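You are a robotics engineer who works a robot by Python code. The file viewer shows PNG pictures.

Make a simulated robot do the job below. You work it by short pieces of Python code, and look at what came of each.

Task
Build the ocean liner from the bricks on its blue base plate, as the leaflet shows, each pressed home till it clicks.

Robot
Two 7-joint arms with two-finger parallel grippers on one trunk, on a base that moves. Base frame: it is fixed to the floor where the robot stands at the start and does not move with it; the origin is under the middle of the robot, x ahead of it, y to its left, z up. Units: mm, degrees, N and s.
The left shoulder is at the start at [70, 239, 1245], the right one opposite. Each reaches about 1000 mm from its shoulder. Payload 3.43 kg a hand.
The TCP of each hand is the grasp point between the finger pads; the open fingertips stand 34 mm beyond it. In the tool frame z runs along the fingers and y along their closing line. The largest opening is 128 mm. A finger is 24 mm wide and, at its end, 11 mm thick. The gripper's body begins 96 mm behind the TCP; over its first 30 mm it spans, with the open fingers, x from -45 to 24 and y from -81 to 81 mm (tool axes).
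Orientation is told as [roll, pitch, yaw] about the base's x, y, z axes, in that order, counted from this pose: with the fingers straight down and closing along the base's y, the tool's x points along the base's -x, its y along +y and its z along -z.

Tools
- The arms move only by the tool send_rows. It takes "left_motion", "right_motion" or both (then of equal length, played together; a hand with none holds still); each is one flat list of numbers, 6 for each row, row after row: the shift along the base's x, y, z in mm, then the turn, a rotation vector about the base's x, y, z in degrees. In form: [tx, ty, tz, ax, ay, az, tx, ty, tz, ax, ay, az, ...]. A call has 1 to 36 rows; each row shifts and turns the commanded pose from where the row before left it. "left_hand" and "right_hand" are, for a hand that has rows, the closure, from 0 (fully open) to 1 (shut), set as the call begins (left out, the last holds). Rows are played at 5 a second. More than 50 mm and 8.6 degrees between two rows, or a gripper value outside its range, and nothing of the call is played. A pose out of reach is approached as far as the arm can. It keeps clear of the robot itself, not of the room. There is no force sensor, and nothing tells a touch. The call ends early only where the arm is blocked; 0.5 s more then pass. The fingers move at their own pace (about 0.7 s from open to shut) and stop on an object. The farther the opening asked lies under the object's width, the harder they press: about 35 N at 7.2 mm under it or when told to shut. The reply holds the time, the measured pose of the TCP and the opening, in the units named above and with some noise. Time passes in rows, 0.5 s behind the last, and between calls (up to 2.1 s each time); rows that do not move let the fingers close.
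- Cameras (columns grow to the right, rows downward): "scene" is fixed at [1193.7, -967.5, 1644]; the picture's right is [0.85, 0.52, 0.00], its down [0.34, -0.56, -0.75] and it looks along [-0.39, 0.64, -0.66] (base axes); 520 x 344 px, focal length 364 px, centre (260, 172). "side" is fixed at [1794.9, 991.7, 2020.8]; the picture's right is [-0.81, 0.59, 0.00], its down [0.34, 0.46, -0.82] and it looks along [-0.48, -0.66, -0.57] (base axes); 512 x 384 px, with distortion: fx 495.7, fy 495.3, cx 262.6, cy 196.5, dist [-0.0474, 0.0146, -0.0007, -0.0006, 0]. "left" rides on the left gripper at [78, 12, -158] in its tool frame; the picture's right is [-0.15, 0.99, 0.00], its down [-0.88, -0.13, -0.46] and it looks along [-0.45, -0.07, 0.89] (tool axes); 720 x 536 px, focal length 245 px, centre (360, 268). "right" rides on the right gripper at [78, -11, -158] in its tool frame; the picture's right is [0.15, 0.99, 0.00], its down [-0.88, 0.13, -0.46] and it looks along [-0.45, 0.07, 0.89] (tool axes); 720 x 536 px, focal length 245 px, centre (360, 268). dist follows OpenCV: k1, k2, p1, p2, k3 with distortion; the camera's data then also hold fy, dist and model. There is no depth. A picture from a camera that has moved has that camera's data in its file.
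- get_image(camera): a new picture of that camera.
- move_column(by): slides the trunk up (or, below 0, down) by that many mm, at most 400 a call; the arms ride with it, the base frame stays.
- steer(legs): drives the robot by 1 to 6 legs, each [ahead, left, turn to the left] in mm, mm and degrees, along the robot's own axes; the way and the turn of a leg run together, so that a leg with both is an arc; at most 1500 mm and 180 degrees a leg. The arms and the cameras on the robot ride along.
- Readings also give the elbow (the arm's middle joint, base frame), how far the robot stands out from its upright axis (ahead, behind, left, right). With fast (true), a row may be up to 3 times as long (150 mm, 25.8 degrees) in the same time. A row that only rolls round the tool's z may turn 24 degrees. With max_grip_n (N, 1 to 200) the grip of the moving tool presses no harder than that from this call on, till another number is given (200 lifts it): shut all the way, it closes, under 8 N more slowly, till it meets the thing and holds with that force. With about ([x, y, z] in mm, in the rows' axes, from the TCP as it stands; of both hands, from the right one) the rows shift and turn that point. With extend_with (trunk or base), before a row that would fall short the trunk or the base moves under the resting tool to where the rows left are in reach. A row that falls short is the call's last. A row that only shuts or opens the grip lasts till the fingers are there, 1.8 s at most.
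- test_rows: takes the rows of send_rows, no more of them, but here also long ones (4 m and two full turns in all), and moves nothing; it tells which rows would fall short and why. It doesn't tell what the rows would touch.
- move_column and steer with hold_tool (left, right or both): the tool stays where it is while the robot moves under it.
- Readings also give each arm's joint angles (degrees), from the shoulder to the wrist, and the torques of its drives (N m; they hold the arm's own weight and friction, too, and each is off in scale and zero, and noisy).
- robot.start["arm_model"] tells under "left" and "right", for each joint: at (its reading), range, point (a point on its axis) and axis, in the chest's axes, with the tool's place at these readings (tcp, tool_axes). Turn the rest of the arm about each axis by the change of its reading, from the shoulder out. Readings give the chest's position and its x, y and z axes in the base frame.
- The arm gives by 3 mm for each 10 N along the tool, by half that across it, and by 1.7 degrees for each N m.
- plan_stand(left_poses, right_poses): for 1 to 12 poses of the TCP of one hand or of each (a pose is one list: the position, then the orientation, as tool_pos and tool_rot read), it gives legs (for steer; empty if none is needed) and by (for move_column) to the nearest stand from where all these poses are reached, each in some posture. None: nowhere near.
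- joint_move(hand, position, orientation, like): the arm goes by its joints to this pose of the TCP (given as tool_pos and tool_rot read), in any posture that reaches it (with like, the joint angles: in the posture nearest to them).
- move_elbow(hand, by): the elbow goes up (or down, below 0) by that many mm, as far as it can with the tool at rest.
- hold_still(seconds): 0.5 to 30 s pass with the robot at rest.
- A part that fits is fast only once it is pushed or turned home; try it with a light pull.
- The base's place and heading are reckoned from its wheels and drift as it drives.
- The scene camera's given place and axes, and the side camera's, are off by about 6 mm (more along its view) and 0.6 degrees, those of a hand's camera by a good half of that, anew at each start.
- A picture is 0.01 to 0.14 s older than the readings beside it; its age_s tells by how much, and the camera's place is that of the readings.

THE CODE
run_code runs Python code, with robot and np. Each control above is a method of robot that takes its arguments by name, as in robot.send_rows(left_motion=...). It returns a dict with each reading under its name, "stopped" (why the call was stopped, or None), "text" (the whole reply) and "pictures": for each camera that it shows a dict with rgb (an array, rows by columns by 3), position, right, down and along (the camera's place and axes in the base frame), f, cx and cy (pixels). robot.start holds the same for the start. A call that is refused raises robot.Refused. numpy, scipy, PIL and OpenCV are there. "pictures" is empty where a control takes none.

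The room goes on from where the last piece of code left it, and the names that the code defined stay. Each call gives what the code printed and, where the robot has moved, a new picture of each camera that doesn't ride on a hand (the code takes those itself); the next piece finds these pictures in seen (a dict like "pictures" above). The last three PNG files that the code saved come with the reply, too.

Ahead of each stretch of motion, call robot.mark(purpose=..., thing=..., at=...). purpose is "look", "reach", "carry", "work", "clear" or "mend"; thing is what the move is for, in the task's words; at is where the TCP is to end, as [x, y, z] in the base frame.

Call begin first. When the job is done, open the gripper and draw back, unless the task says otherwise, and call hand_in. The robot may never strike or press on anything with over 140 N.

Request:
begin()

```text
The code runs in /workdir/runs/start0.
time_s: 0.0
left_tool_pos: [668.4, 31.2, 1180.0]
left_tool_rot: [0.1, 0.1, 0.0]
left_opening: 128.0
left_joint angles: [100.5, 13.3, -79.4, 74.2, -83.6, 105.1, -117.4]
left_joint torques: [27.08, 1.81, 8.23, -0.07, -0.17, 0.17, -0.2]
left_elbow: [487.9, 307.8, 1329.8]
right_tool_pos: [413.5, -438.6, 1203.5]
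right_tool_rot: [0.1, 0.1, 0.0]
right_opening: 128.2
right_joint angles: [-6.1, 116.6, 20.7, 121.4, -60.6, 87.1, -143.0]
right_joint torques: [10.74, 17.31, 9.04, -4.75, 0.09, 0.02, 0.0]
right_elbow: [119.1, -619.0, 1443.9]
trunk travel left (down, up): [-725.0, 215.0]
robot x, y, heading: [1.0, 3.7, 0.1]
stands out: [721.0, 299.0, 384.0, 707.0]
chest position: [4.4, -2.0, 1244.6]
chest axes: [[1.0, 0.0, -0.0036], [0.0, 1.0, 0.0016], [0.0036, -0.0016, 1.0]]
at 0 s; pictures: scene, side
```

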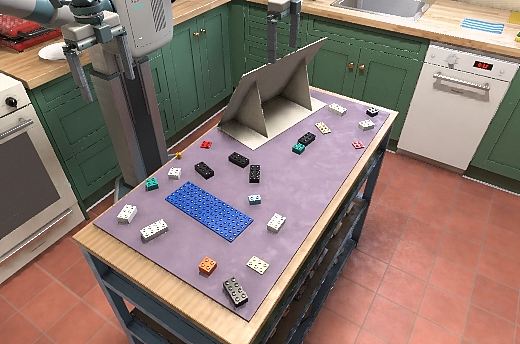

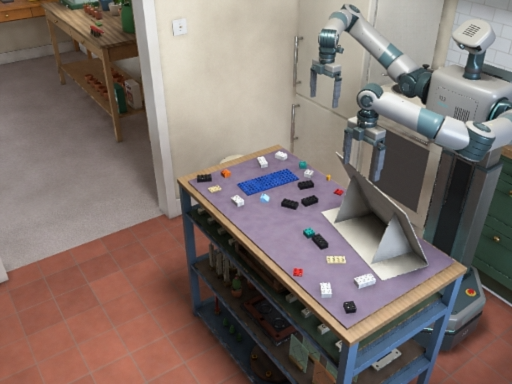

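```python
from PIL import Image
import json
print(robot.start.keys())
for k,v in robot.start.items():
    if k not in('pictures',): print(k, v)
P={}
for c in ['left','right','scene','side']:
    r=robot.get_image(camera=c)
    p=r['pictures'][c]; P[c]=p
    print(c,{k:v for k,v in p.items() if k!='rgb'})
    Image.fromarray(p['rgb']).save(c+'0.png')
Image.fromarray(P['left']['rgb']).resize((1440,1072),Image.LANCZOS).save('a.png')
Image.fromarray(P['right']['rgb']).resize((1440,1072),Image.LANCZOS).save('b.png')
Image.fromarray(P['scene']['rgb']).resize((1560,1032),Image.LANCZOS).save('c.png')
```

```text
dict_keys(['stopped', 'text', 'time_s', 'left_tool_pos', 'left_tool_rot', 'left_opening', 'left_joint angles', 'left_joint torques', 'left_elbow', 'right_tool_pos', 'right_tool_rot', 'right_opening', 'right_joint angles', 'right_joint torques', 'right_elbow', 'trunk travel left (down, up)', 'robot x, y, heading', 'stands out', 'chest position', 'chest axes', 'pictures', 'arm_model'])
stopped None
text time_s: 0.0
left_tool_pos: [668.4, 31.2, 1180.0]
left_tool_rot: [0.1, 0.1, 0.0]
left_opening: 128.0
left_joint angles: [100.5, 13.3, -79.4, 74.2, -83.6, 105.1, -117.4]
left_joint torques: [27.08, 1.81, 8.23, -0.07, -0.17, 0.17, -0.2]
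left_elbow: [487.9, 307.8, 1329.8]
right_tool_pos: [413.5, -438.6, 1203.5]
right_tool_rot: [0.1, 0.1, 0.0]
right_opening: 128.2
right_joint angles: [-6.1, 116.6, 20.7, 121.4, -60.6, 87.1, -143.0]
right_joint torques: [10.74, 17.31, 9.04, -4.75, 0.09, 0.02, 0.0]
right_elbow: [119.1, -619.0, 1443.9]
trunk travel left (down, up): [-725.0, 215.0]
robot x, y, heading: [1.0, 3.7, 0.1]
stands out: [721.0, 299.0, 384.0, 707.0]
chest position: [4.4, -2.0, 1244.6]
chest axes: [[1.0, 0.0, -0.0036], [0.0, 1.0, 0.0016], [0.0036, -0.0016, 1.0]]
time_s 0.0
left_tool_pos [668.4, 31.2, 1180.0]
left_tool_rot [0.1, 0.1, 0.0]
left_opening 128.0
left_joint angles [100.5, 13.3, -79.4, 74.2, -83.6, 105.1, -117.4]
left_joint torques [27.08, 1.81, 8.23, -0.07, -0.17, 0.17, -0.2]
left_elbow [487.9, 307.8, 1329.8]
right_tool_pos [413.5, -438.6, 1203.5]
right_tool_rot [0.1, 0.1, 0.0]
right_opening 128.2
right_joint angles [-6.1, 116.6, 20.7, 121.4, -60.6, 87.1, -143.0]
right_joint torques [10.74, 17.31, 9.04, -4.75, 0.09, 0.02, 0.0]
right_elbow [119.1, -619.0, 1443.9]
trunk travel left (down, up) [-725.0, 215.0]
robot x, y, heading [1.0, 3.7, 0.1]
stands out [721.0, 299.0, 384.0, 707.0]
chest position [4.4, -2.0, 1244.6]
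chest axes [[1.0, 0.0, -0.0036], [0.0, 1.0, 0.0016], [0.0036, -0.0016, 1.0]]
arm_model {'left': {'at': [100.48, 13.34, -79.39, 74.16, -83.59, 105.1, -117.4], 'range': [[-66.0, 170.0], [-23.0, 147.0], [-147.0, 147.0], [2.0, 144.0], [-164.0, 164.0], [-115.0, 115.0], [-172.0, 172.0]], 'point': [[65.5, 165.3, 0.3], [65.5, 241.4, 0.2], [188.3, 271.1, 23.4], [481.2, 309.2, 84.7], [557.2, 232.7, 116.9], [658.5, 36.7, 177.6], [658.9, 36.5, 122.6]], 'axis': [[0.0, -1.0, 0.0016], [-0.1855, 0.0016, 0.9826], [-0.9561, -0.2311, -0.1801], [0.2241, -0.1807, -0.9577], [-0.4426, 0.8566, -0.2652], [0.8879, 0.4601, 0.0044], [-0.0061, 0.0022, 1.0]], 'slides': [False, False, False, False, False, False, False], 'tcp': [660.0, 36.1, -58.4], 'tool_axes': [[-1.0, 0.0002, -0.0061], [0.0002, 1.0, -0.0022], [0.0061, -0.0022, -1.0]]}, 'right': {'at': [-6.12, 116.56, 20.75, 121.43, -60.63, 87.14, -142.96], 'range': [[-66.0, 170.0], [-23.0, 147.0], [-147.0, 147.0], [2.0, 144.0], [-164.0, 164.0], [-115.0, 115.0], [-172.0, 172.0]], 'point': [[65.5, -161.3, 0.9], [65.5, -237.4, 1.0], [71.4, -352.3, 58.3], [116.6, -615.1, 199.3], [220.2, -572.5, 210.5], [402.7, -434.8, 199.9], [403.1, -435.0, 144.9]], 'axis': [[0.0, -1.0, 0.0016], [-0.9947, 0.0002, 0.103], [0.0461, -0.8937, 0.4463], [-0.2662, 0.4196, 0.8678], [0.7975, 0.6015, -0.0462], [-0.6023, 0.7982, -0.0055], [0.0063, -0.0022, -1.0]], 'slides': [False, False, False, False, False, False, False], 'tcp': [404.2, -435.4, -36.1], 'tool_axes': [[-1.0, -0.0001, -0.0063], [-0.0001, 1.0, -0.0022], [0.0063, -0.0022, -1.0]]}}
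left {'position': array([ 591.6,   43.6, 1338.6]), 'right': array([0.1451, 0.9894, 0.0014]), 'down': array([ 0.8804, -0.1297,  0.4562]), 'along': array([ 0.4516, -0.065 , -0.8898]), 'f': 244.8, 'cx': 360.0, 'cy': 268.0, 'age_s': 0.135}
right {'position': array([ 336.3, -451.1, 1363.2]), 'right': array([-0.1445,  0.9895,  0.001 ]), 'down': array([0.8806, 0.1281, 0.4564]), 'along': array([ 0.4514,  0.0668, -0.8898]), 'f': 244.8, 'cx': 360.0, 'cy': 268.0, 'age_s': 0.109}
scene {'position': array([1193.7, -967.5, 1644. ]), 'right': array([0.8537, 0.5208, 0.    ]), 'down': array([ 0.3422, -0.5609, -0.7539]), 'along': array([-0.3926,  0.6436, -0.657 ]), 'f': 364.4, 'cx': 260.0, 'cy': 172.0, 'age_s': 0.137}
side {'position': array([1794.9,  991.7, 2020.8]), 'right': array([-0.8078,  0.5895,  0.    ]), 'down': array([ 0.3365,  0.4611, -0.8211]), 'along': array([-0.484 , -0.6633, -0.5708]), 'f': 495.7, 'cx': 262.6, 'cy': 196.5, 'fy': 495.3, 'dist': array([-0.0474,  0.0146, -0.0007, -0.0006,  0.    ]), 'model': 'radial', 'age_s': 0.111}
at 0 s; pictures: a.png, b.png, c.png
```

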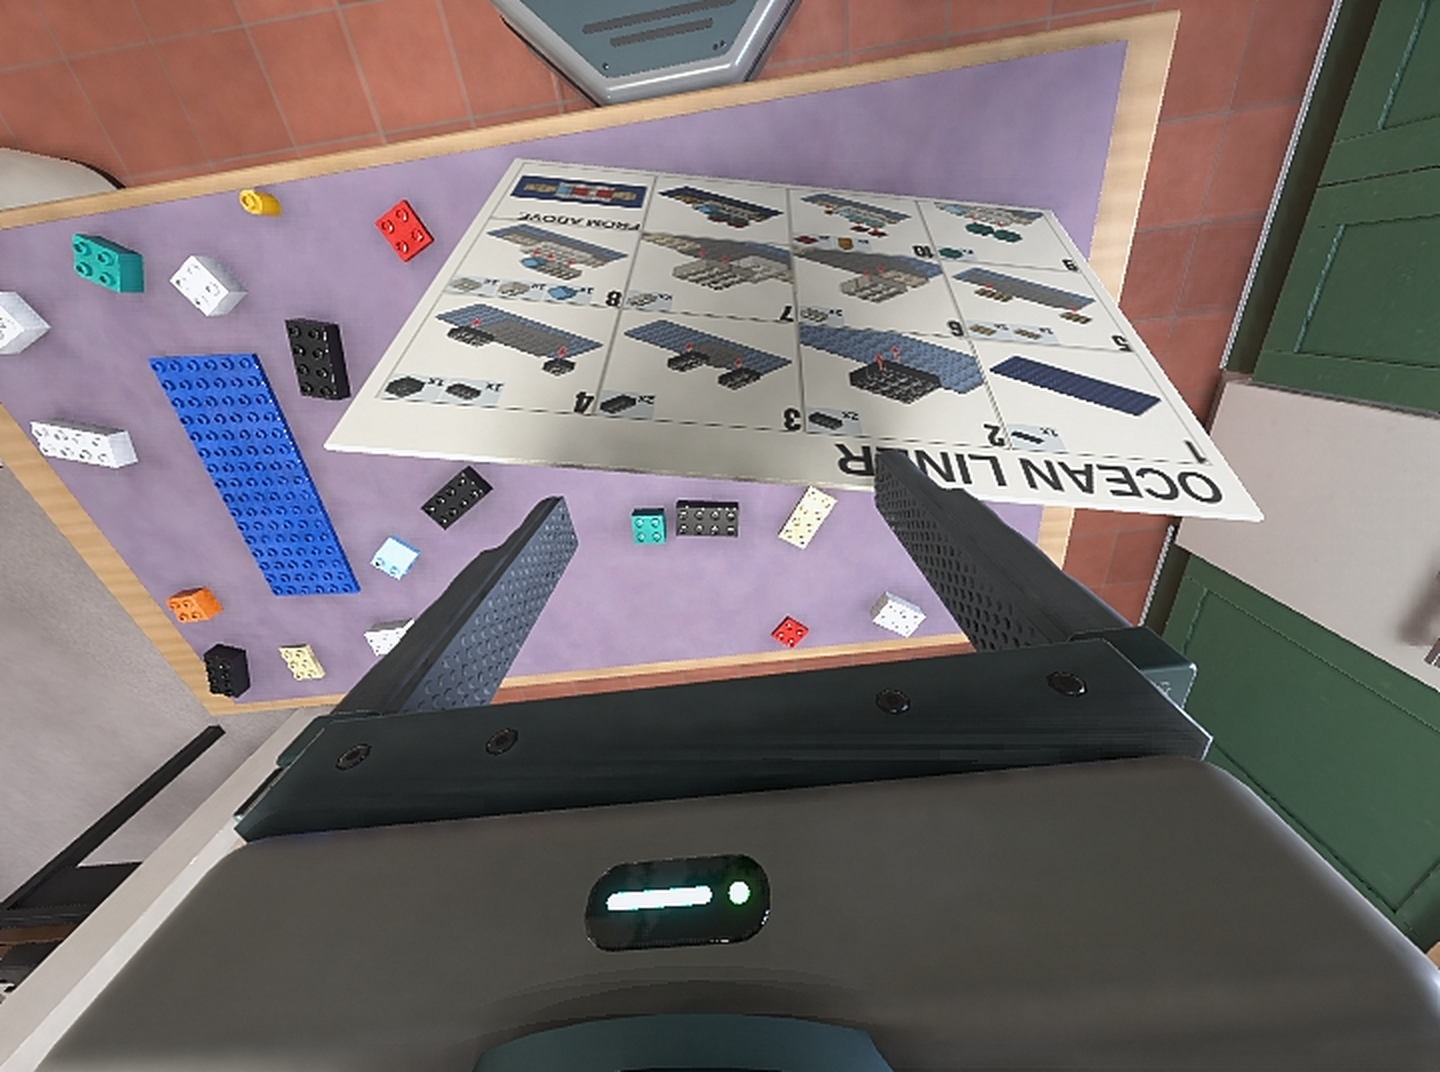

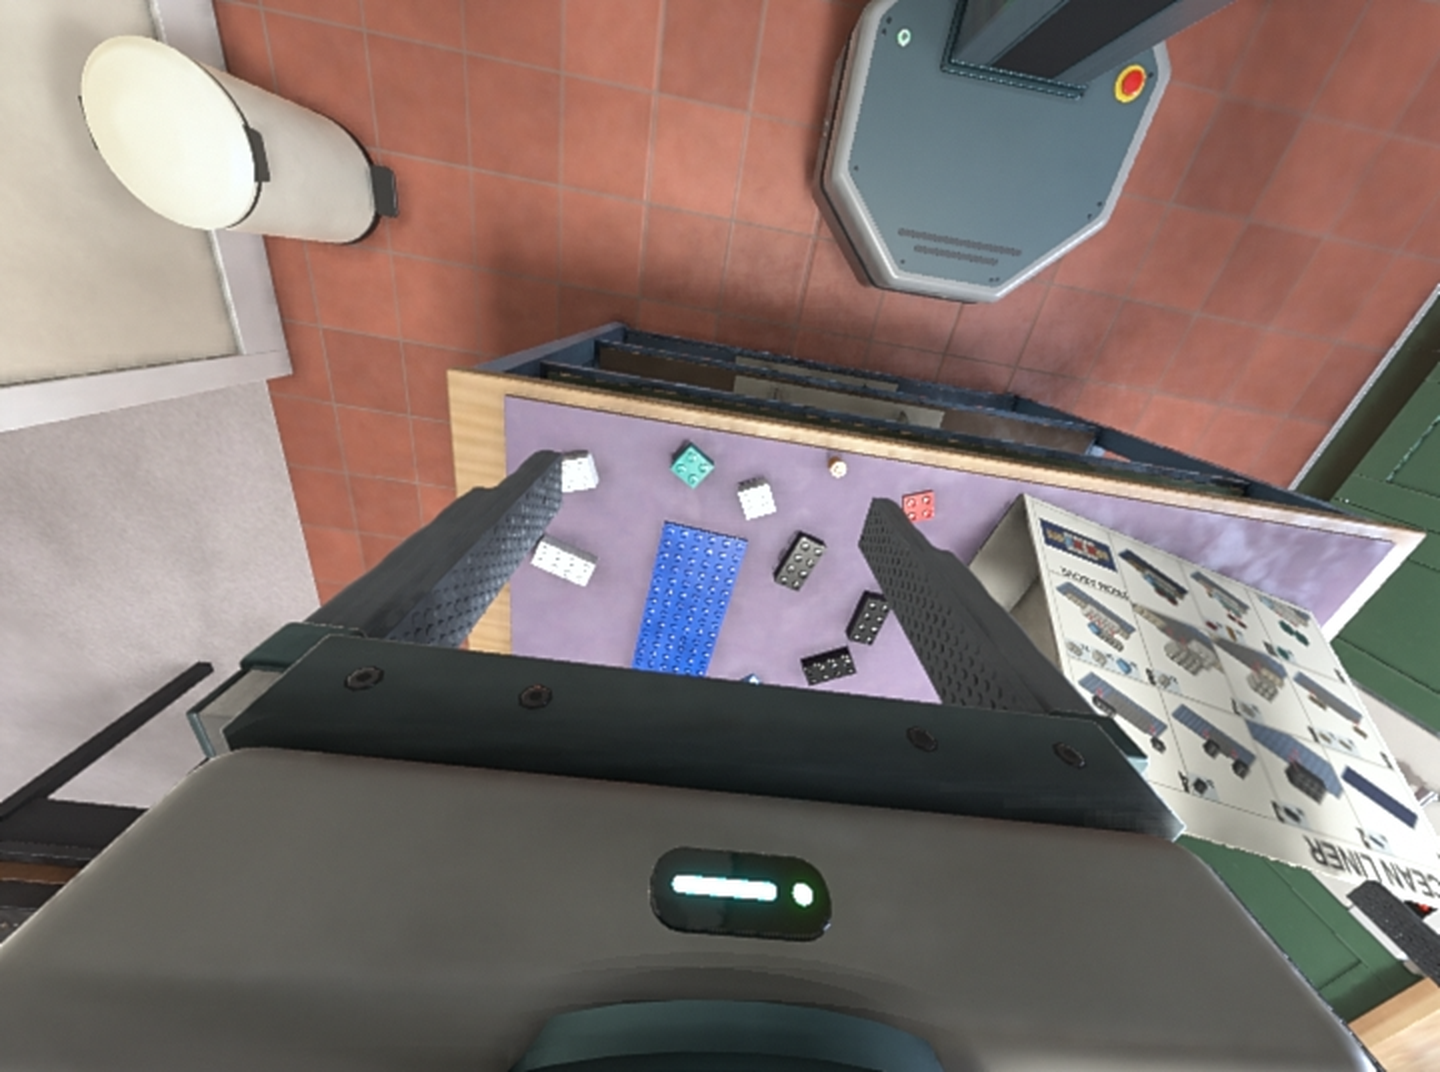

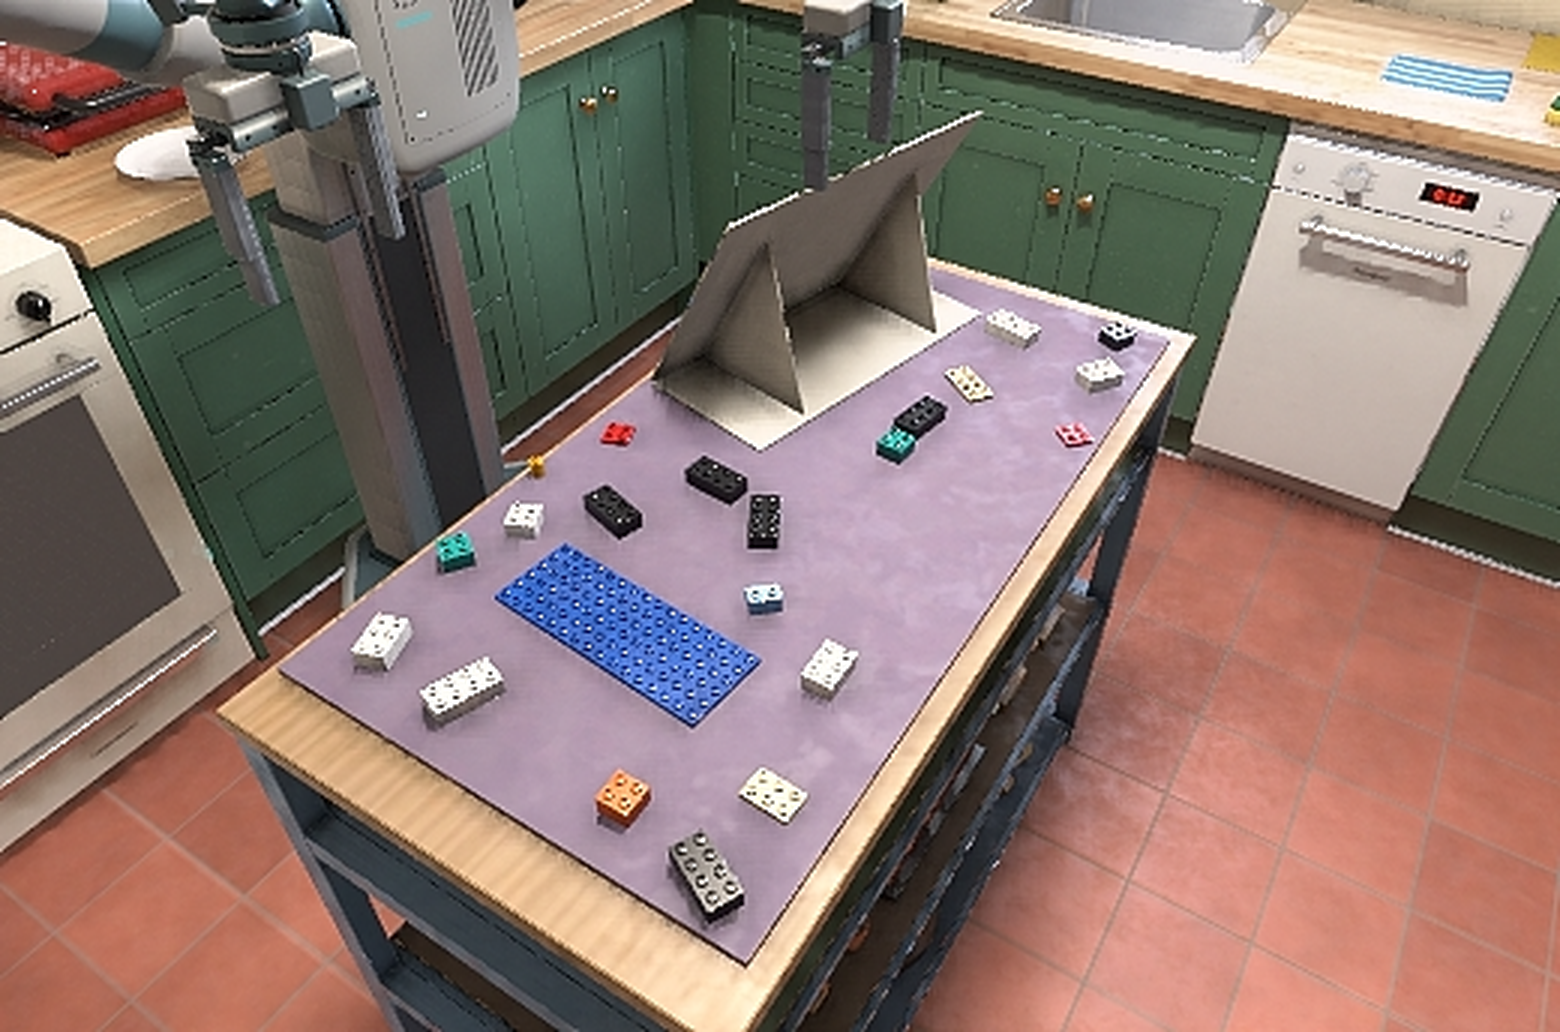

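```python
import cv2
from scipy.spatial.transform import Rotation as Rot
from scipy.optimize import least_squares
def camR(p): return np.array([p['right'],p['down'],p['along']],float)
def Kof(p): return np.array([[p['f'],0,p['cx']],[0,p.get('fy',p['f']),p['cy']],[0,0,1.]])
def ray(p,uv):
    uv=np.array(uv,float).reshape(-1,1,2)
    n=cv2.undistortPoints(uv,Kof(p),np.array(p['dist']) if 'dist' in p else None).reshape(-1,2)
    d=np.c_[n,np.ones(len(n))]@camR(p)
    return d/np.linalg.norm(d,axis=1,keepdims=True)
def proj(p,X):
    X=np.array(X,float).reshape(-1,3)
    c=(X-p['position'])@camR(p).T
    if 'dist' in p:
        return cv2.projectPoints(c,np.zeros(3),np.zeros(3),Kof(p),np.array(p['dist']))[0].reshape(-1,2)
    return np.c_[c[:,0]/c[:,2]*p['f']+p['cx'],c[:,1]/c[:,2]*p['f']+p['cy']]
def onz(p,uv,z):
    d=ray(p,uv); t=(z-p['position'][2])/d[:,2]
    return p['position']+d*t[:,None]
def tri(obs):
    A=np.zeros((3,3));b=np.zeros(3)
    for p,uv in obs:
        d=ray(p,uv)[0]; M=np.eye(3)-np.outer(d,d); A+=M;b+=M@p['position']
    X=np.linalg.solve(A,b)
    return X,[np.round(proj(p,X)[0]-uv,1) for p,uv in obs]
np.set_printoptions(suppress=True,precision=2,linewidth=160)
L,R_,S,D=P['left'],P['right'],P['scene'],P['side']
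h=lambda u,v:(u/2-.25,v/2-.25)
t=lambda u,v:(u/3-.33,v/3-.33)
print('plate c1',tri([(L,h(150,357)),(R_,h(666,520)),(S,t(496,597))]))
print('plate c2',tri([(L,h(256,354)),(R_,h(747,539)),(S,t(565,544))]))
print('plate c3',tri([(L,h(359,591)),(S,t(761,661))]))
print('plate c4',tri([(L,h(274,595)),(S,t(693,725))]))
print('mat c',tri([(R_,h(505,394)),(S,t(279,671))]))
print('leaf top r',tri([(L,h(325,446)),(S,t(729,229))]))
print('leaf top l',tri([(L,h(1263,519)),(S,t(982,113))]))
print('leaf bot r',tri([(L,h(516,159)),(R_,h(1025,494)),(S,t(655,379))]))
print('leaf bot l',tri([(L,h(1053,211)),(R_,h(1311,611))]))
def avg(c,n=6):
    ps=[robot.get_image(camera=c)['pictures'][c] for _ in range(n)]
    p=dict(ps[-1]); p['rgb']=np.mean([q['rgb'].astype(float) for q in ps],0).round().astype(np.uint8)
    for k in ['position','right','down','along']: p[k]=np.mean([q[k] for q in ps],0)
    return p
La=avg('left')
src=np.float32([h(1263,519),h(325,446),h(516,159),h(1053,211)])
H=cv2.getPerspectiveTransform(src,np.float32([[0,0],[1600,0],[1600,1100],[0,1100]]))
Image.fromarray(cv2.warpPerspective(La['rgb'],H,(1600,1100),flags=cv2.INTER_CUBIC)).save('a.png')
Image.fromarray(D['rgb'][130:350,160:480]).resize((1600,1100),Image.LANCZOS).save('b.png')
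```

```text
plate c1 (array([ 569.51, -471.37,  880.98]), [array([-6.5, -2. ]), array([2.3, 0.3]), array([1.1, 1.8])])
plate c2 (array([ 579.9 , -378.38,  880.97]), [array([-7.1, -2.5]), array([3.1, 0.4]), array([1.4, 2.3])])
plate c3 (array([ 830.07, -400.17,  880.3 ]), [array([-1.4, -1. ]), array([1.3, 0. ])])
plate c4 (array([ 820.15, -494.94,  882.23]), [array([-1.8, -1. ]), array([1.4, 0.2])])
mat c (array([ 458.06, -642.32,  881.53]), [array([-0., -0.]), array([ 0., -0.])])
leaf top r (array([ 623.81, -127.73, 1141.95]), [array([-3.7, -2.5]), array([1. , 0.2])])
leaf top l (array([ 718.57,  269.14, 1146.08]), [array([4.8, 2.7]), array([-0.7,  0.9])])
leaf bot r (array([483.78, -97.56, 887.8 ]), [array([-3.3, -2.3]), array([4.2, 1.3]), array([0.2, 2.1])])
leaf bot l (array([579.47, 311.34, 876.2 ]), [array([-0.9,  1.2]), array([ 1. , -0.3])])
at 0 s; pictures: a.png, b.png
```

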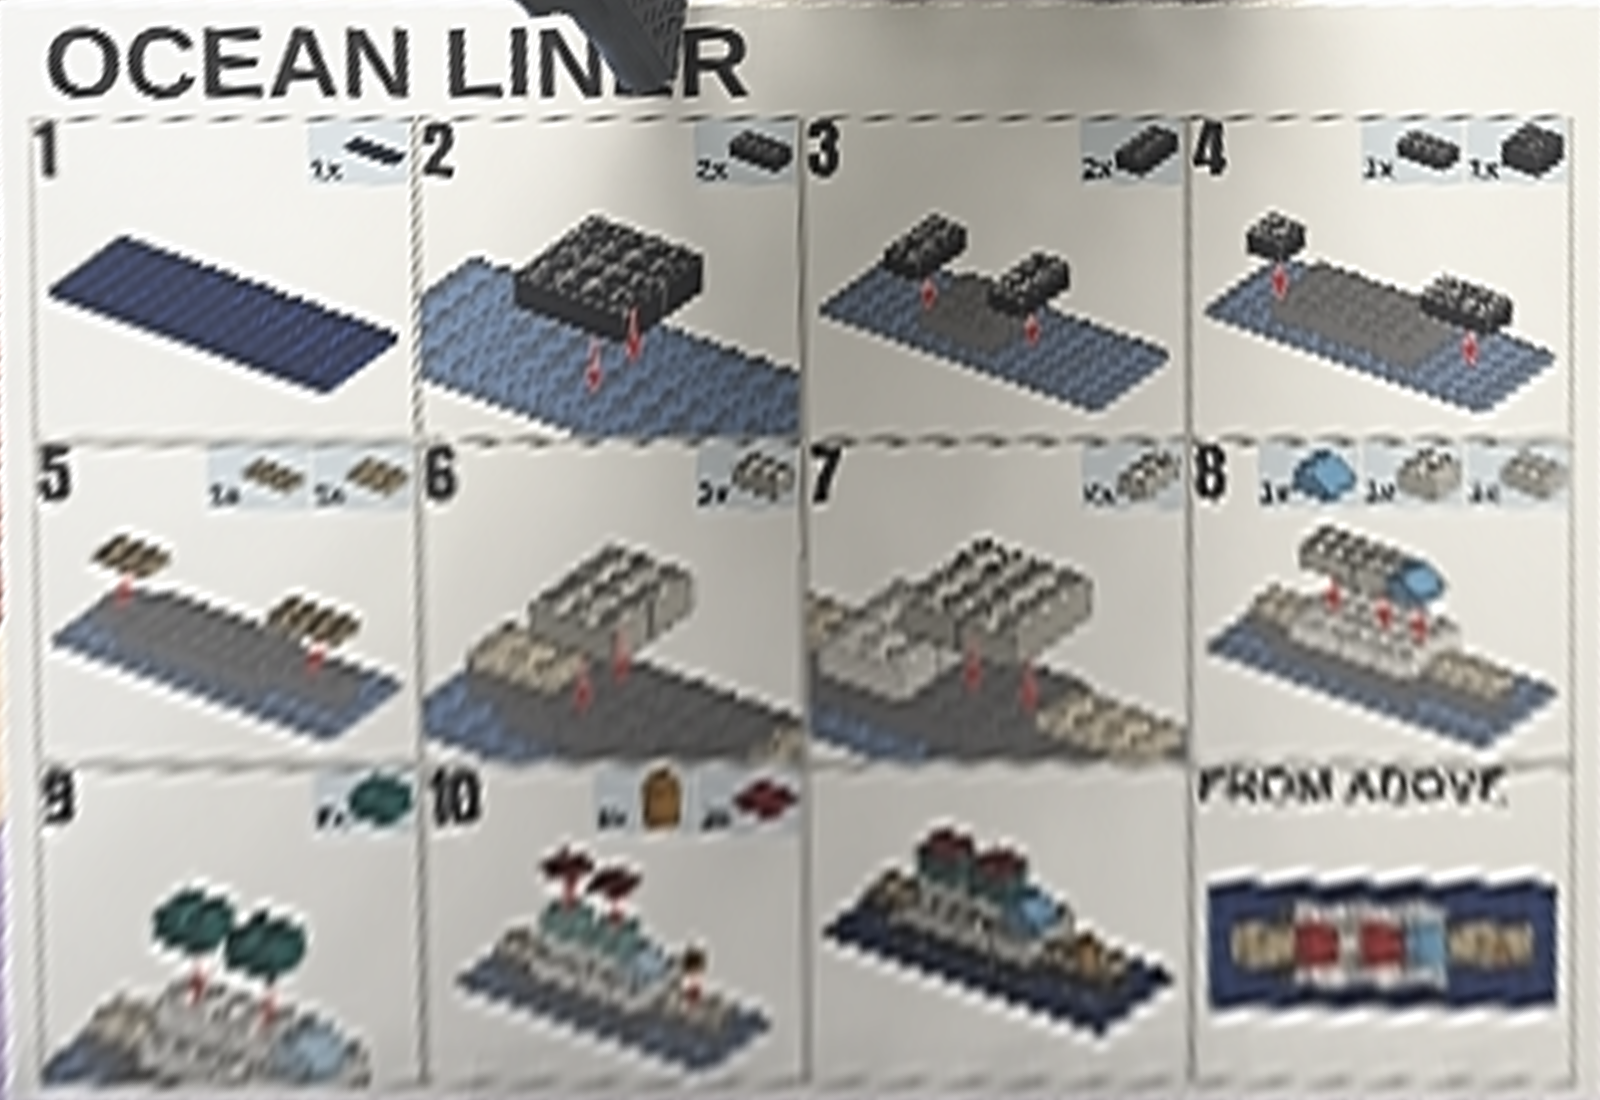

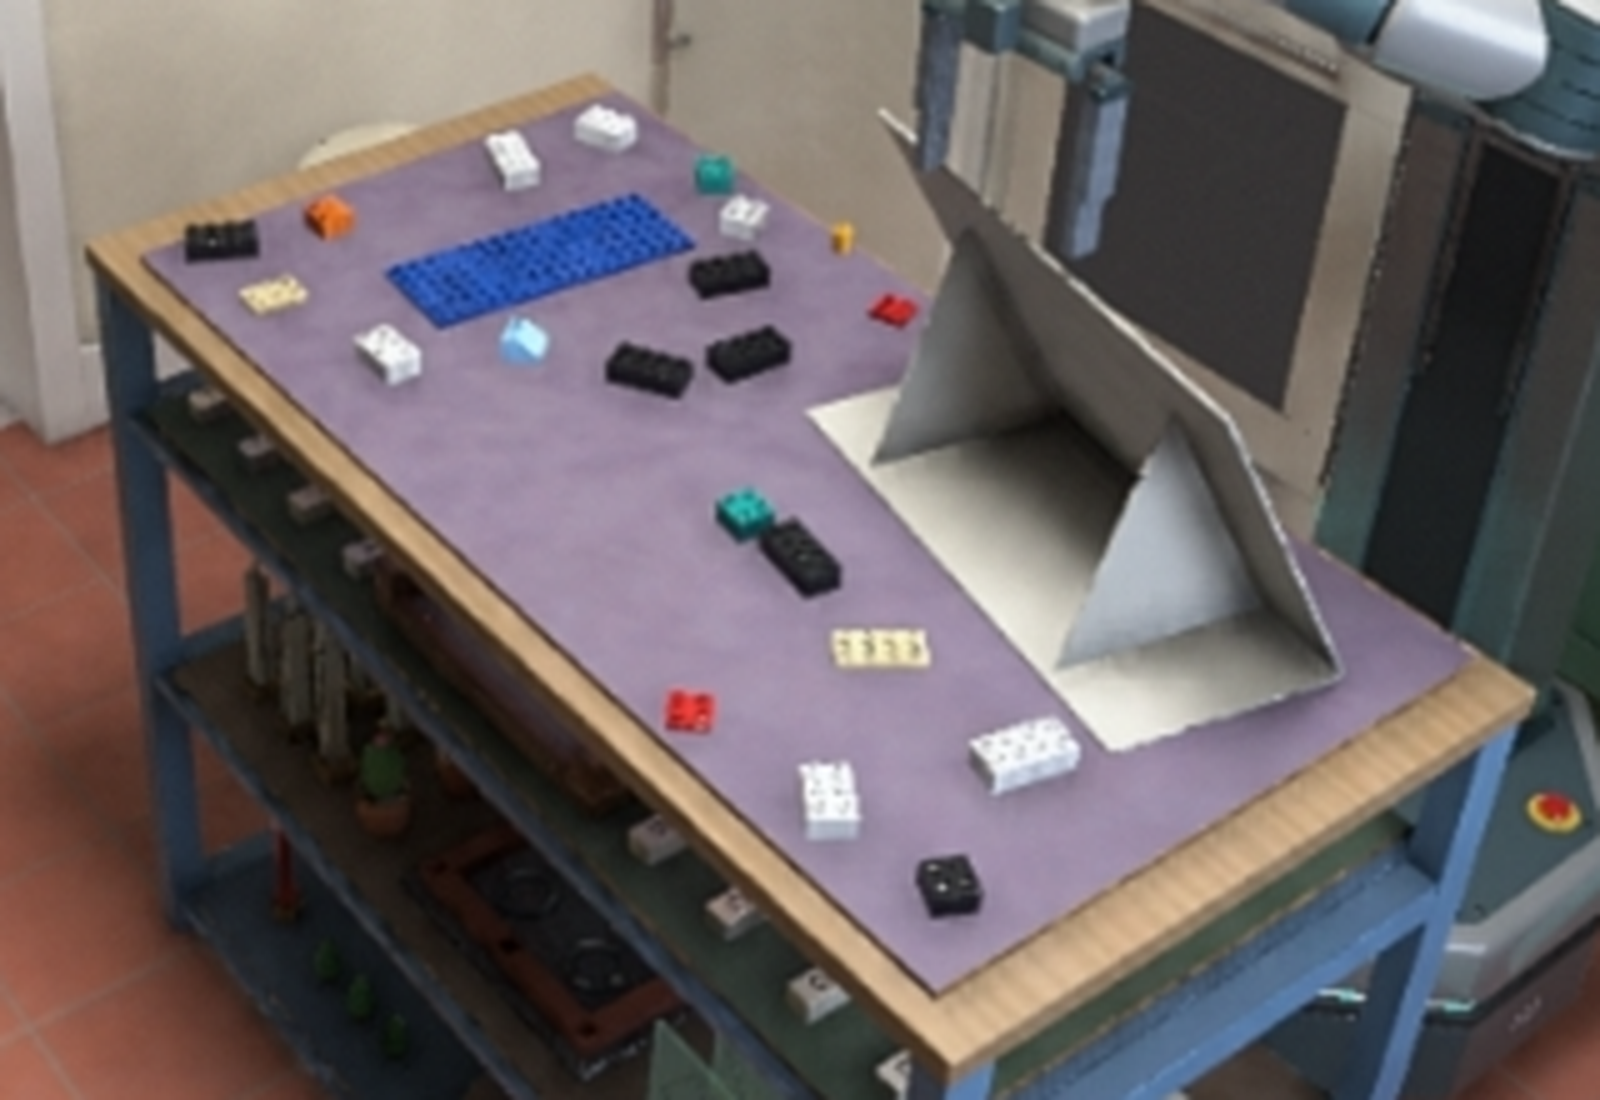

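```python
d5=lambda u,v:(160+u/5-.4,130+v/5-.4)
B0={
'k24a':(t(612,505),d5(728,268)),'k24b':(t(716,474),d5(749,348)),'k24c':(t(764,516),d5(650,363)),'k24d':(t(921,410),d5(801,551)),'k24e':(t(706,870),d5(221,234)),
'k22':(t(1117,330),d5(948,878)),'tan23':(t(773,794),d5(273,292)),'tan24':(t(968,382),d5(880,646)),
'w23a':(t(381,635),d5(606,122)),'w23b':(t(829,662),d5(388,348)),'w23c':(t(1099,370),d5(828,790)),
'w24a':(t(460,684),d5(512,153)),'w24b':(t(1013,323),d5(1024,746)),'w22':(t(523,514),d5(744,211)),
'slope':(t(763,592),d5(524,335)),'teal_a':(t(454,546),d5(714,168)),'teal_b':(t(896,440),d5(745,508)),
'red_a':(t(618,432),d5(892,308)),'red_b':(t(1073,433),d5(690,708)),'yel':(t(537,460),d5(843,232)),'orange':(t(623,790),d5(330,211))}
for k,(a,b) in B0.items():
    X,e=tri([(S,a),(D,b)]); print(k,X.round(0),onz(S,a,895)[0].round(0),onz(D,b,895)[0].round(0))
print('table',onz(S,[t(217,712),t(1196,338)],878),onz(D,[d5(85,248),d5(590,72),d5(1535,692),d5(950,1068)],878))
print('table L',onz(L,[h(1178,11),h(0,210),h(215,713)],878),'R',onz(R_,[h(447,370),h(1425,534)],878))
print('plate D',onz(D,[d5(386,275),d5(637,194),d5(696,243),d5(442,326)],884))
print('stand D',onz(D,[d5(806,411),d5(1112,750),d5(1343,678)],880))
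print('base front',onz(R_,[h(880,288),h(995,302)],200),onz(R_,[h(880,288),h(995,302)],250))
print('legs',onz(R_,[h(620,324),h(1015,396)],0),onz(R_,[h(620,324),h(1015,396)],150))
am=robot.start['arm_model']['right']; pt=np.array(am['point'])
print(np.linalg.norm(pt[3]-pt[1]),np.linalg.norm(pt[5]-pt[3]),np.linalg.norm(np.array(am['tcp'])-pt[5]))
print([m for m in dir(robot) if not m.startswith('_')])
```

```text
k24a [ 602. -315.  885.] [ 584. -310.  895.] [ 641. -291.  895.]
k24b [ 665. -214.  885.] [ 648. -210.  895.] [ 702. -192.  895.]
k24c [ 744. -244.  884.] [ 730. -242.  895.] [ 778. -223.  895.]
k24d [805.   7. 889.] [787.  15. 895.] [835.  20. 895.]
k24e [ 922. -612.  880.] [ 910. -613.  895.] [ 953. -583.  895.]
k22 [943. 299. 890.] [926. 309. 895.] [969. 306. 895.]
tan23 [ 926. -521.  870.] [ 918. -528.  895.] [ 964. -482.  895.]
tan24 [820. 107. 877.] [810.  98. 895.] [859. 127. 895.]
w23a [ 534. -573.  885.] [ 516. -569.  895.] [ 574. -541.  895.]
w23b [ 901. -382.  883.] [ 887. -382.  895.] [ 932. -361.  895.]
w23c [953. 199. 889.] [937. 206. 895.] [978. 207. 895.]
w24a [ 637. -577.  884.] [ 620. -575.  895.] [ 676. -547.  895.]
w24b [821. 244. 890.] [804. 255. 895.] [849. 252. 895.]
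w22 [ 533. -376.  887.] [ 513. -370.  895.] [ 572. -351.  895.]
slope [ 801. -336.  882.] [ 789. -337.  895.] [ 835. -312.  895.]
teal_a [ 506. -449.  886.] [ 487. -444.  895.] [ 547. -421.  895.]
teal_b [804. -57. 886.] [788. -52. 895.] [836. -41. 895.]
red_a [ 520. -201.  876.] [ 510. -205.  895.] [ 572. -167.  895.]
red_b [966.  78. 875.] [955.  65. 895.] [1001.   97.  895.]
yel [ 486. -300.  887.] [ 465. -293.  895.] [ 526. -276.  895.]
orange [ 825. -588.  882.] [ 812. -588.  895.] [ 859. -560.  895.]
table [[ 446.57 -701.49  878.  ]
 [1014.91  372.15  878.  ]] [[1045.56 -656.4   878.  ]
 [ 509.38 -648.66  878.  ]
 [ 519.66  410.69  878.  ]
 [1057.29  400.78  878.  ]]
table L [[ 472.03  377.4   878.  ]
 [ 457.19 -508.82  878.  ]
 [ 984.   -674.62  878.  ]] R [[ 444.26 -696.82  878.  ]
 [ 466.48  360.55  878.  ]]
plate D [[ 866.52 -462.76  884.  ]
 [ 617.63 -440.53  884.  ]
 [ 626.56 -348.75  884.  ]
 [ 871.5  -373.79  884.  ]]
stand D [[ 707.04 -117.65  880.  ]
 [ 793.18  279.33  880.  ]
 [ 615.51  325.09  880.  ]]
base front [[ 292.07 -114.8   200.  ]
 [ 282.34  137.12  200.  ]] [[ 293.97 -129.25  250.  ]
 [ 284.66  111.83  250.  ]]
legs [[ 460.15 -691.53    0.  ]
 [ 485.66  384.37    0.  ]] [[ 446.52 -665.08  150.  ]
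 [ 469.23  292.44  150.  ]]
429.64100130225006 338.1740084630988 236.00552959623636
['Refused', 'start']
at 0 s; pictures: none, as the robot has not moved
```

```python
obs={}
def add(n,**kw): obs[n]=kw
add('pc1',L=h(150,357),R=h(666,520),S=t(496,597),D=d5(637,194))
add('pc2',L=h(256,354),R=h(747,539),S=t(565,544),D=d5(696,243))
add('pc3',L=h(359,591),S=t(761,661),D=d5(442,326))
add('pc4',L=h(274,595),S=t(693,725),D=d5(386,275))
add('m1',R=h(505,394),S=t(279,671),D=d5(620,90))
add('m2',S=t(748,962),D=d5(143,260))
add('m3',S=t(1168,340),D=d5(935,993))
add('m4',L=h(1127,40),R=h(1394,542),D=d5(1475,652))
add('t1',R=h(447,370),S=t(217,712),D=d5(590,72))
add('t2',L=h(215,713),D=d5(85,248))
add('t3',S=t(1196,338),D=d5(950,1068))
add('t4',L=h(1178,11),R=h(1425,534),D=d5(1535,692))
add('ltr',L=h(325,446),S=t(729,229),D=d5(880,110))
add('ltl',L=h(1263,519),S=t(982,113),D=d5(1228,415))
add('lbr',L=h(516,159),R=h(1025,494),S=t(655,379))
add('lbl',L=h(1053,211),R=h(1311,611),D=d5(1343,678))
add('sr',S=t(758,449),D=d5(806,411))
add('sl',S=t(981,313),D=d5(1112,750))
for k,(a,b) in B0.items(): add(k,S=a,D=b)
for k,v in dict(k24a=(309,358),k24c=(454,500),k24d=(707,522),teal_b=(648,529),tan24=(808,517),red_b=(790,633),w23c=(898,618),red_a=(403,230),yel=(250,199),w22=(200,283),teal_a=(97,262),w24a=(72,443),orange=(187,606),tan23=(299,663),k24e=(221,672)).items(): obs[k]['L']=h(*v)
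for k,v in dict(k24a=(800,563),k24b=(870,621),k24c=(830,668),red_a=(919,507),yel=(838,469),w22=(757,501),teal_a=(692,467),w24a=(561,563)).items(): obs[k]['R']=h(*v)
cams=dict(L=L,R=R_,S=S,D=D); sig=dict(L=(2.5,.35),R=(2.5,.35),S=(6,.6),D=(6,.6))
def pert(p,x):
    q=dict(p); Rm=Rot.from_rotvec(np.radians(x[3:6])).as_matrix()
    q['position']=p['position']+x[:3]
    for k in('right','down','along'): q[k]=Rm@p[k]
    return q
names=list(obs); X0=np.array([tri([(cams[c],uv) for c,uv in obs[n].items()])[0] for n in names])
def res(x):
    cs={c:pert(cams[c],x[6*i:6*i+6]) for i,c in enumerate(cams)}
    X=dict(zip(names,x[24:].reshape(-1,3))); r=[]
    for n in names:
        for c,uv in obs[n].items(): r+=list((proj(cs[c],X[n])[0]-uv)/0.7)
    for i,c in enumerate(cams): r+=list(x[6*i:6*i+3]/sig[c][0])+list(x[6*i+3:6*i+6]/sig[c][1])
    zs=np.array([X[n][2] for n in['m1','m2','m3','m4','sr','sl']]); r+=list((zs-zs.mean())/1.5)
    zs=np.array([X[n][2] for n in['pc1','pc2','pc3','pc4']]); r+=list((zs-zs.mean())/1.)
    return np.array(r)
s=least_squares(res,np.r_[np.zeros(24),X0.ravel()],loss='soft_l1')
print(s.x[:24].reshape(4,6), np.sqrt(np.mean(s.fun**2)))
W=dict(zip(names,s.x[24:].reshape(-1,3)))
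for n in names: print(n,W[n].round(0))
nr=np.linalg.norm
print(nr(W['pc1']-W['pc2']),nr(W['pc2']-W['pc3']),nr(W['pc3']-W['pc4']),nr(W['pc4']-W['pc1']),nr(W['ltr']-W['ltl']),nr(W['ltr']-W['lbr']),nr(W['ltl']-W['lbl']))
camfix={c:s.x[6*i:6*i+6] for i,c in enumerate(cams)}
```

```text
[[ 1.26 -0.5   0.1  -0.32  0.27 -0.01]
 [-0.56  0.92 -0.39 -0.13  0.14  0.16]
 [-0.27 -3.96  0.37 -0.41 -0.67 -0.08]
 [-3.52  1.19  1.31 -0.32  0.44 -0.16]] 0.4385368139898921
pc1 [ 572. -477.  873.]
pc2 [ 583. -383.  873.]
pc3 [ 836. -410.  873.]
pc4 [ 826. -506.  874.]
m1 [ 461. -648.  867.]
m2 [ 979. -656.  867.]
m3 [996. 340. 867.]
m4 [479. 348. 868.]
t1 [ 447. -707.  859.]
t2 [1003. -715.  856.]
t3 [1023.  381.  856.]
t4 [466. 389. 858.]
ltr [ 628. -137. 1132.]
ltl [ 722.  273. 1135.]
lbr [ 483. -100.  876.]
lbl [577. 311. 873.]
sr [ 665. -144.  869.]
sl [760. 264. 869.]
k24a [ 595. -323.  888.]
k24b [ 661. -222.  887.]
k24c [ 741. -251.  886.]
k24d [800.  -3. 889.]
k24e [ 917. -620.  886.]
k22 [939. 291. 887.]
tan23 [ 923. -530.  877.]
tan24 [816. 100. 876.]
w23a [ 528. -580.  888.]
w23b [ 897. -391.  888.]
w23c [949. 190. 888.]
w24a [ 633. -585.  889.]
w24b [818. 236. 888.]
w22 [ 527. -383.  887.]
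slope [ 797. -345.  885.]
teal_a [ 501. -455.  888.]
teal_b [800. -65. 887.]
red_a [ 514. -207.  875.]
red_b [963.  69. 876.]
yel [ 480. -308.  888.]
orange [ 821. -597.  888.]
95.09625270255141 254.1996634500278 96.43535648787808 255.3043093145826 420.64276337556055 296.1620677804549 301.35119259582905
at 0 s; pictures: none, as the robot has not moved
```

```python
from scipy.spatial.transform import Slerp
R0=np.diag([-1.,1,-1])
def Rof(rpy): return Rot.from_euler('xyz',rpy,degrees=True).as_matrix()@R0
def rpyof(Rm): return Rot.from_matrix(Rm@R0).as_euler('xyz',degrees=True)
cmd={'left':[np.array([668.4,31.2,1180.0]),Rof([0,0,0])],'right':[np.array([413.5,-438.6,1203.5]),Rof([0,0,0])]}
def rows_to(p0,Ra,wps,step=42,astep=7.5):
    rows=[];p=np.array(p0,float);Rc=Ra
    for w in wps:
        q=np.array(w[0],float);Rq=w[1] if w[1] is not None else Rc
        st=w[2] if len(w)>2 else step
        rv=Rot.from_matrix(Rq@Rc.T).as_rotvec(degrees=True)
        n=max(1,int(np.ceil(max(nr(q-p)/st,nr(rv)/astep))))
        rows+=[np.r_[(q-p)/n,rv/n]]*n; p=q;Rc=Rq
    return np.array(rows),p,Rc
last={}
def brief(r,hand='left'):
    print('t',r['time_s'],'pos',r[hand+'_tool_pos'],'rot',r[hand+'_tool_rot'],'open',r[hand+'_opening'],'stopped',r['stopped'],'| cmd',cmd[hand][0].round(1),rpyof(cmd[hand][1]).round(1))
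    print('   q',r[hand+'_joint angles'],'elbow',r[hand+'_elbow'],'chest',r['chest position'])
def go(wps,hand='left',grip=None,test=False,step=42,astep=7.5,**kw):
    rows,p,Rc=rows_to(*cmd[hand],wps,step,astep)
    a={hand+'_motion':[float(v) for v in rows.ravel()]}
    if test:
        r=robot.test_rows(**a); print(len(rows),r['text']); return r
    if grip is not None: a[hand+'_hand']=float(grip)
    r=robot.send_rows(**a,**kw); cmd[hand]=[p,Rc]; last['r']=r; brief(r,hand); return r
C0=(W['lbr']+W['lbl'])/2; eu=W['lbr']-W['lbl']+W['ltr']-W['ltl']; eu[2]=0; eu/=nr(eu)
ev=(W['ltr']+W['ltl'])/2-C0; ev-=eu*(ev@eu); ev/=nr(ev); nn=np.cross(eu,ev)
print(C0,eu,ev,nn)
Rl=np.c_[-ev,-eu,-nn]; print(np.linalg.det(Rl),rpyof(Rl))
def lookpose(u,v,d=222): 
    cam=C0+u*eu+v*ev+d*nn; return cam-Rl@np.array([78,12,-158])
pA=lookpose(0,205);pB=lookpose(0,80); print(pA,pB)
wA=[([655,45,1205],Rof([0,-22,-5])),(pA+np.array([-8,0,22]),Rof([0,-52,-11])),(pA,Rl)]
go(wA+[(pB,Rl)],test=True)
rows,_,_=rows_to(*cmd['left'],wA); p,Rc=cmd['left']
for rw in rows:
    p=p+rw[:3];Rc=Rot.from_rotvec(rw[3:],degrees=True).as_matrix()@Rc
    tips=[p+Rc@np.array([sx*12,sy*70,34]) for sx in(-1,1) for sy in(-1,1)]
    print(p.round(0),[(round((q-C0)@ev),round((q-C0)@nn)) for q in tips])
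```

```text
[530.21 105.18 874.67] [-0.22 -0.97  0.  ] [ 0.49 -0.11  0.87] [-0.84  0.19  0.5 ]
1.0 [  0.   -59.99 -12.85]
[ 611.5    74.32 1151.74] [ 550.55   88.22 1043.5 ]
14 left hand would fall short: row 14 (row 14: joint 4, 5 at its end (1 is at the shoulder); short by 8.0 mm and 0.0 degrees; the last pose is in reach with the trunk moved by 50.0 mm; with extend_with the robot looks for a place from which the rows are in reach)
[ 665.   35. 1186.] [(330, -13), (315, 11), (316, 6), (302, 30)]
[ 662.   38. 1192.] [(335, -7), (322, 15), (320, 11), (307, 32)]
[ 658.   42. 1199.] [(341, -1), (330, 18), (324, 16), (312, 35)]
[ 655.   45. 1205.] [(347, 6), (337, 23), (328, 21), (318, 37)]
[ 645.   51. 1199.] [(339, 13), (330, 27), (319, 26), (310, 39)]
[ 634.   57. 1192.] [(331, 20), (324, 31), (309, 31), (302, 42)]
[ 624.   63. 1186.] [(323, 28), (317, 37), (300, 36), (294, 45)]
[ 614.   68. 1180.] [(315, 36), (311, 42), (291, 42), (287, 48)]
[ 604.   74. 1174.] [(306, 44), (304, 48), (283, 48), (280, 52)]
[ 608.   74. 1163.] [(301, 37), (300, 39), (277, 39), (276, 41)]
[ 612.   74. 1152.] [(295, 30), (295, 30), (271, 30), (271, 30)]
at 0 s; pictures: scene, side
```

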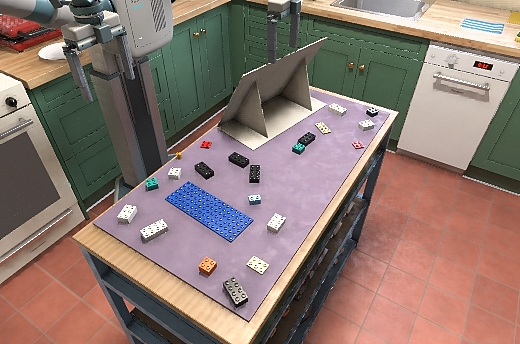

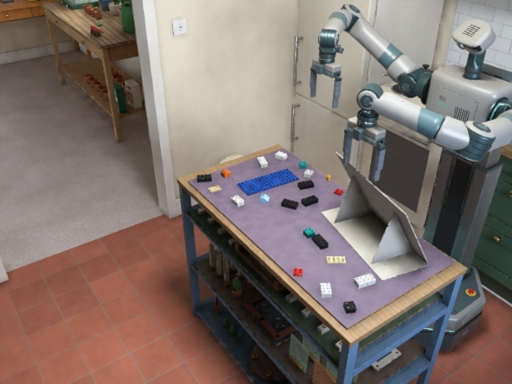

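```python
pA=lookpose(15,205);pB=lookpose(40,85)
wA=[([655,42,1212],Rof([0,-22,-5])),(pA+np.array([-8,0,22]),Rof([0,-52,-11])),(pA,Rl)]
r=go(wA+[(pB,Rl)],test=True)
robot.mark(purpose='look',thing='leaflet',at=[float(v) for v in pA])
r=go(wA)
LA=avg('left',8)
Image.fromarray(LA['rgb']).resize((1440,1072),Image.LANCZOS).save('a.png')
def leafwarp(p,u0,u1,v0,v1,s=5):
    us=np.arange(u0,u1,1/s);vs=np.arange(v1,v0,-1/s);U,V=np.meshgrid(us,vs)
    X=C0+U[...,None]*eu+V[...,None]*ev
    uv=proj(p,X.reshape(-1,3)).reshape(*U.shape,2).astype(np.float32)
    return cv2.remap(p['rgb'],uv[...,0],uv[...,1],cv2.INTER_CUBIC)
Image.fromarray(leafwarp(LA,-215,215,80,290,4)).save('b.png')
```

```text
14 every row is in reach
t 3.6 pos [608.2, 62.0, 1153.6] rot [-0.3, -59.9, -12.8] open 128.0 stopped None | cmd [ 608.2   59.7 1151.7] [  0.  -60.  -12.9]
   q [97.1, 32.9, -92.8, 135.5, -145.2, 87.6, -87.2] elbow [443.7, 443.8, 1288.5] chest [4.3, -1.7, 1245.1]
at 4 s; pictures: scene, side, a.png, b.png
```

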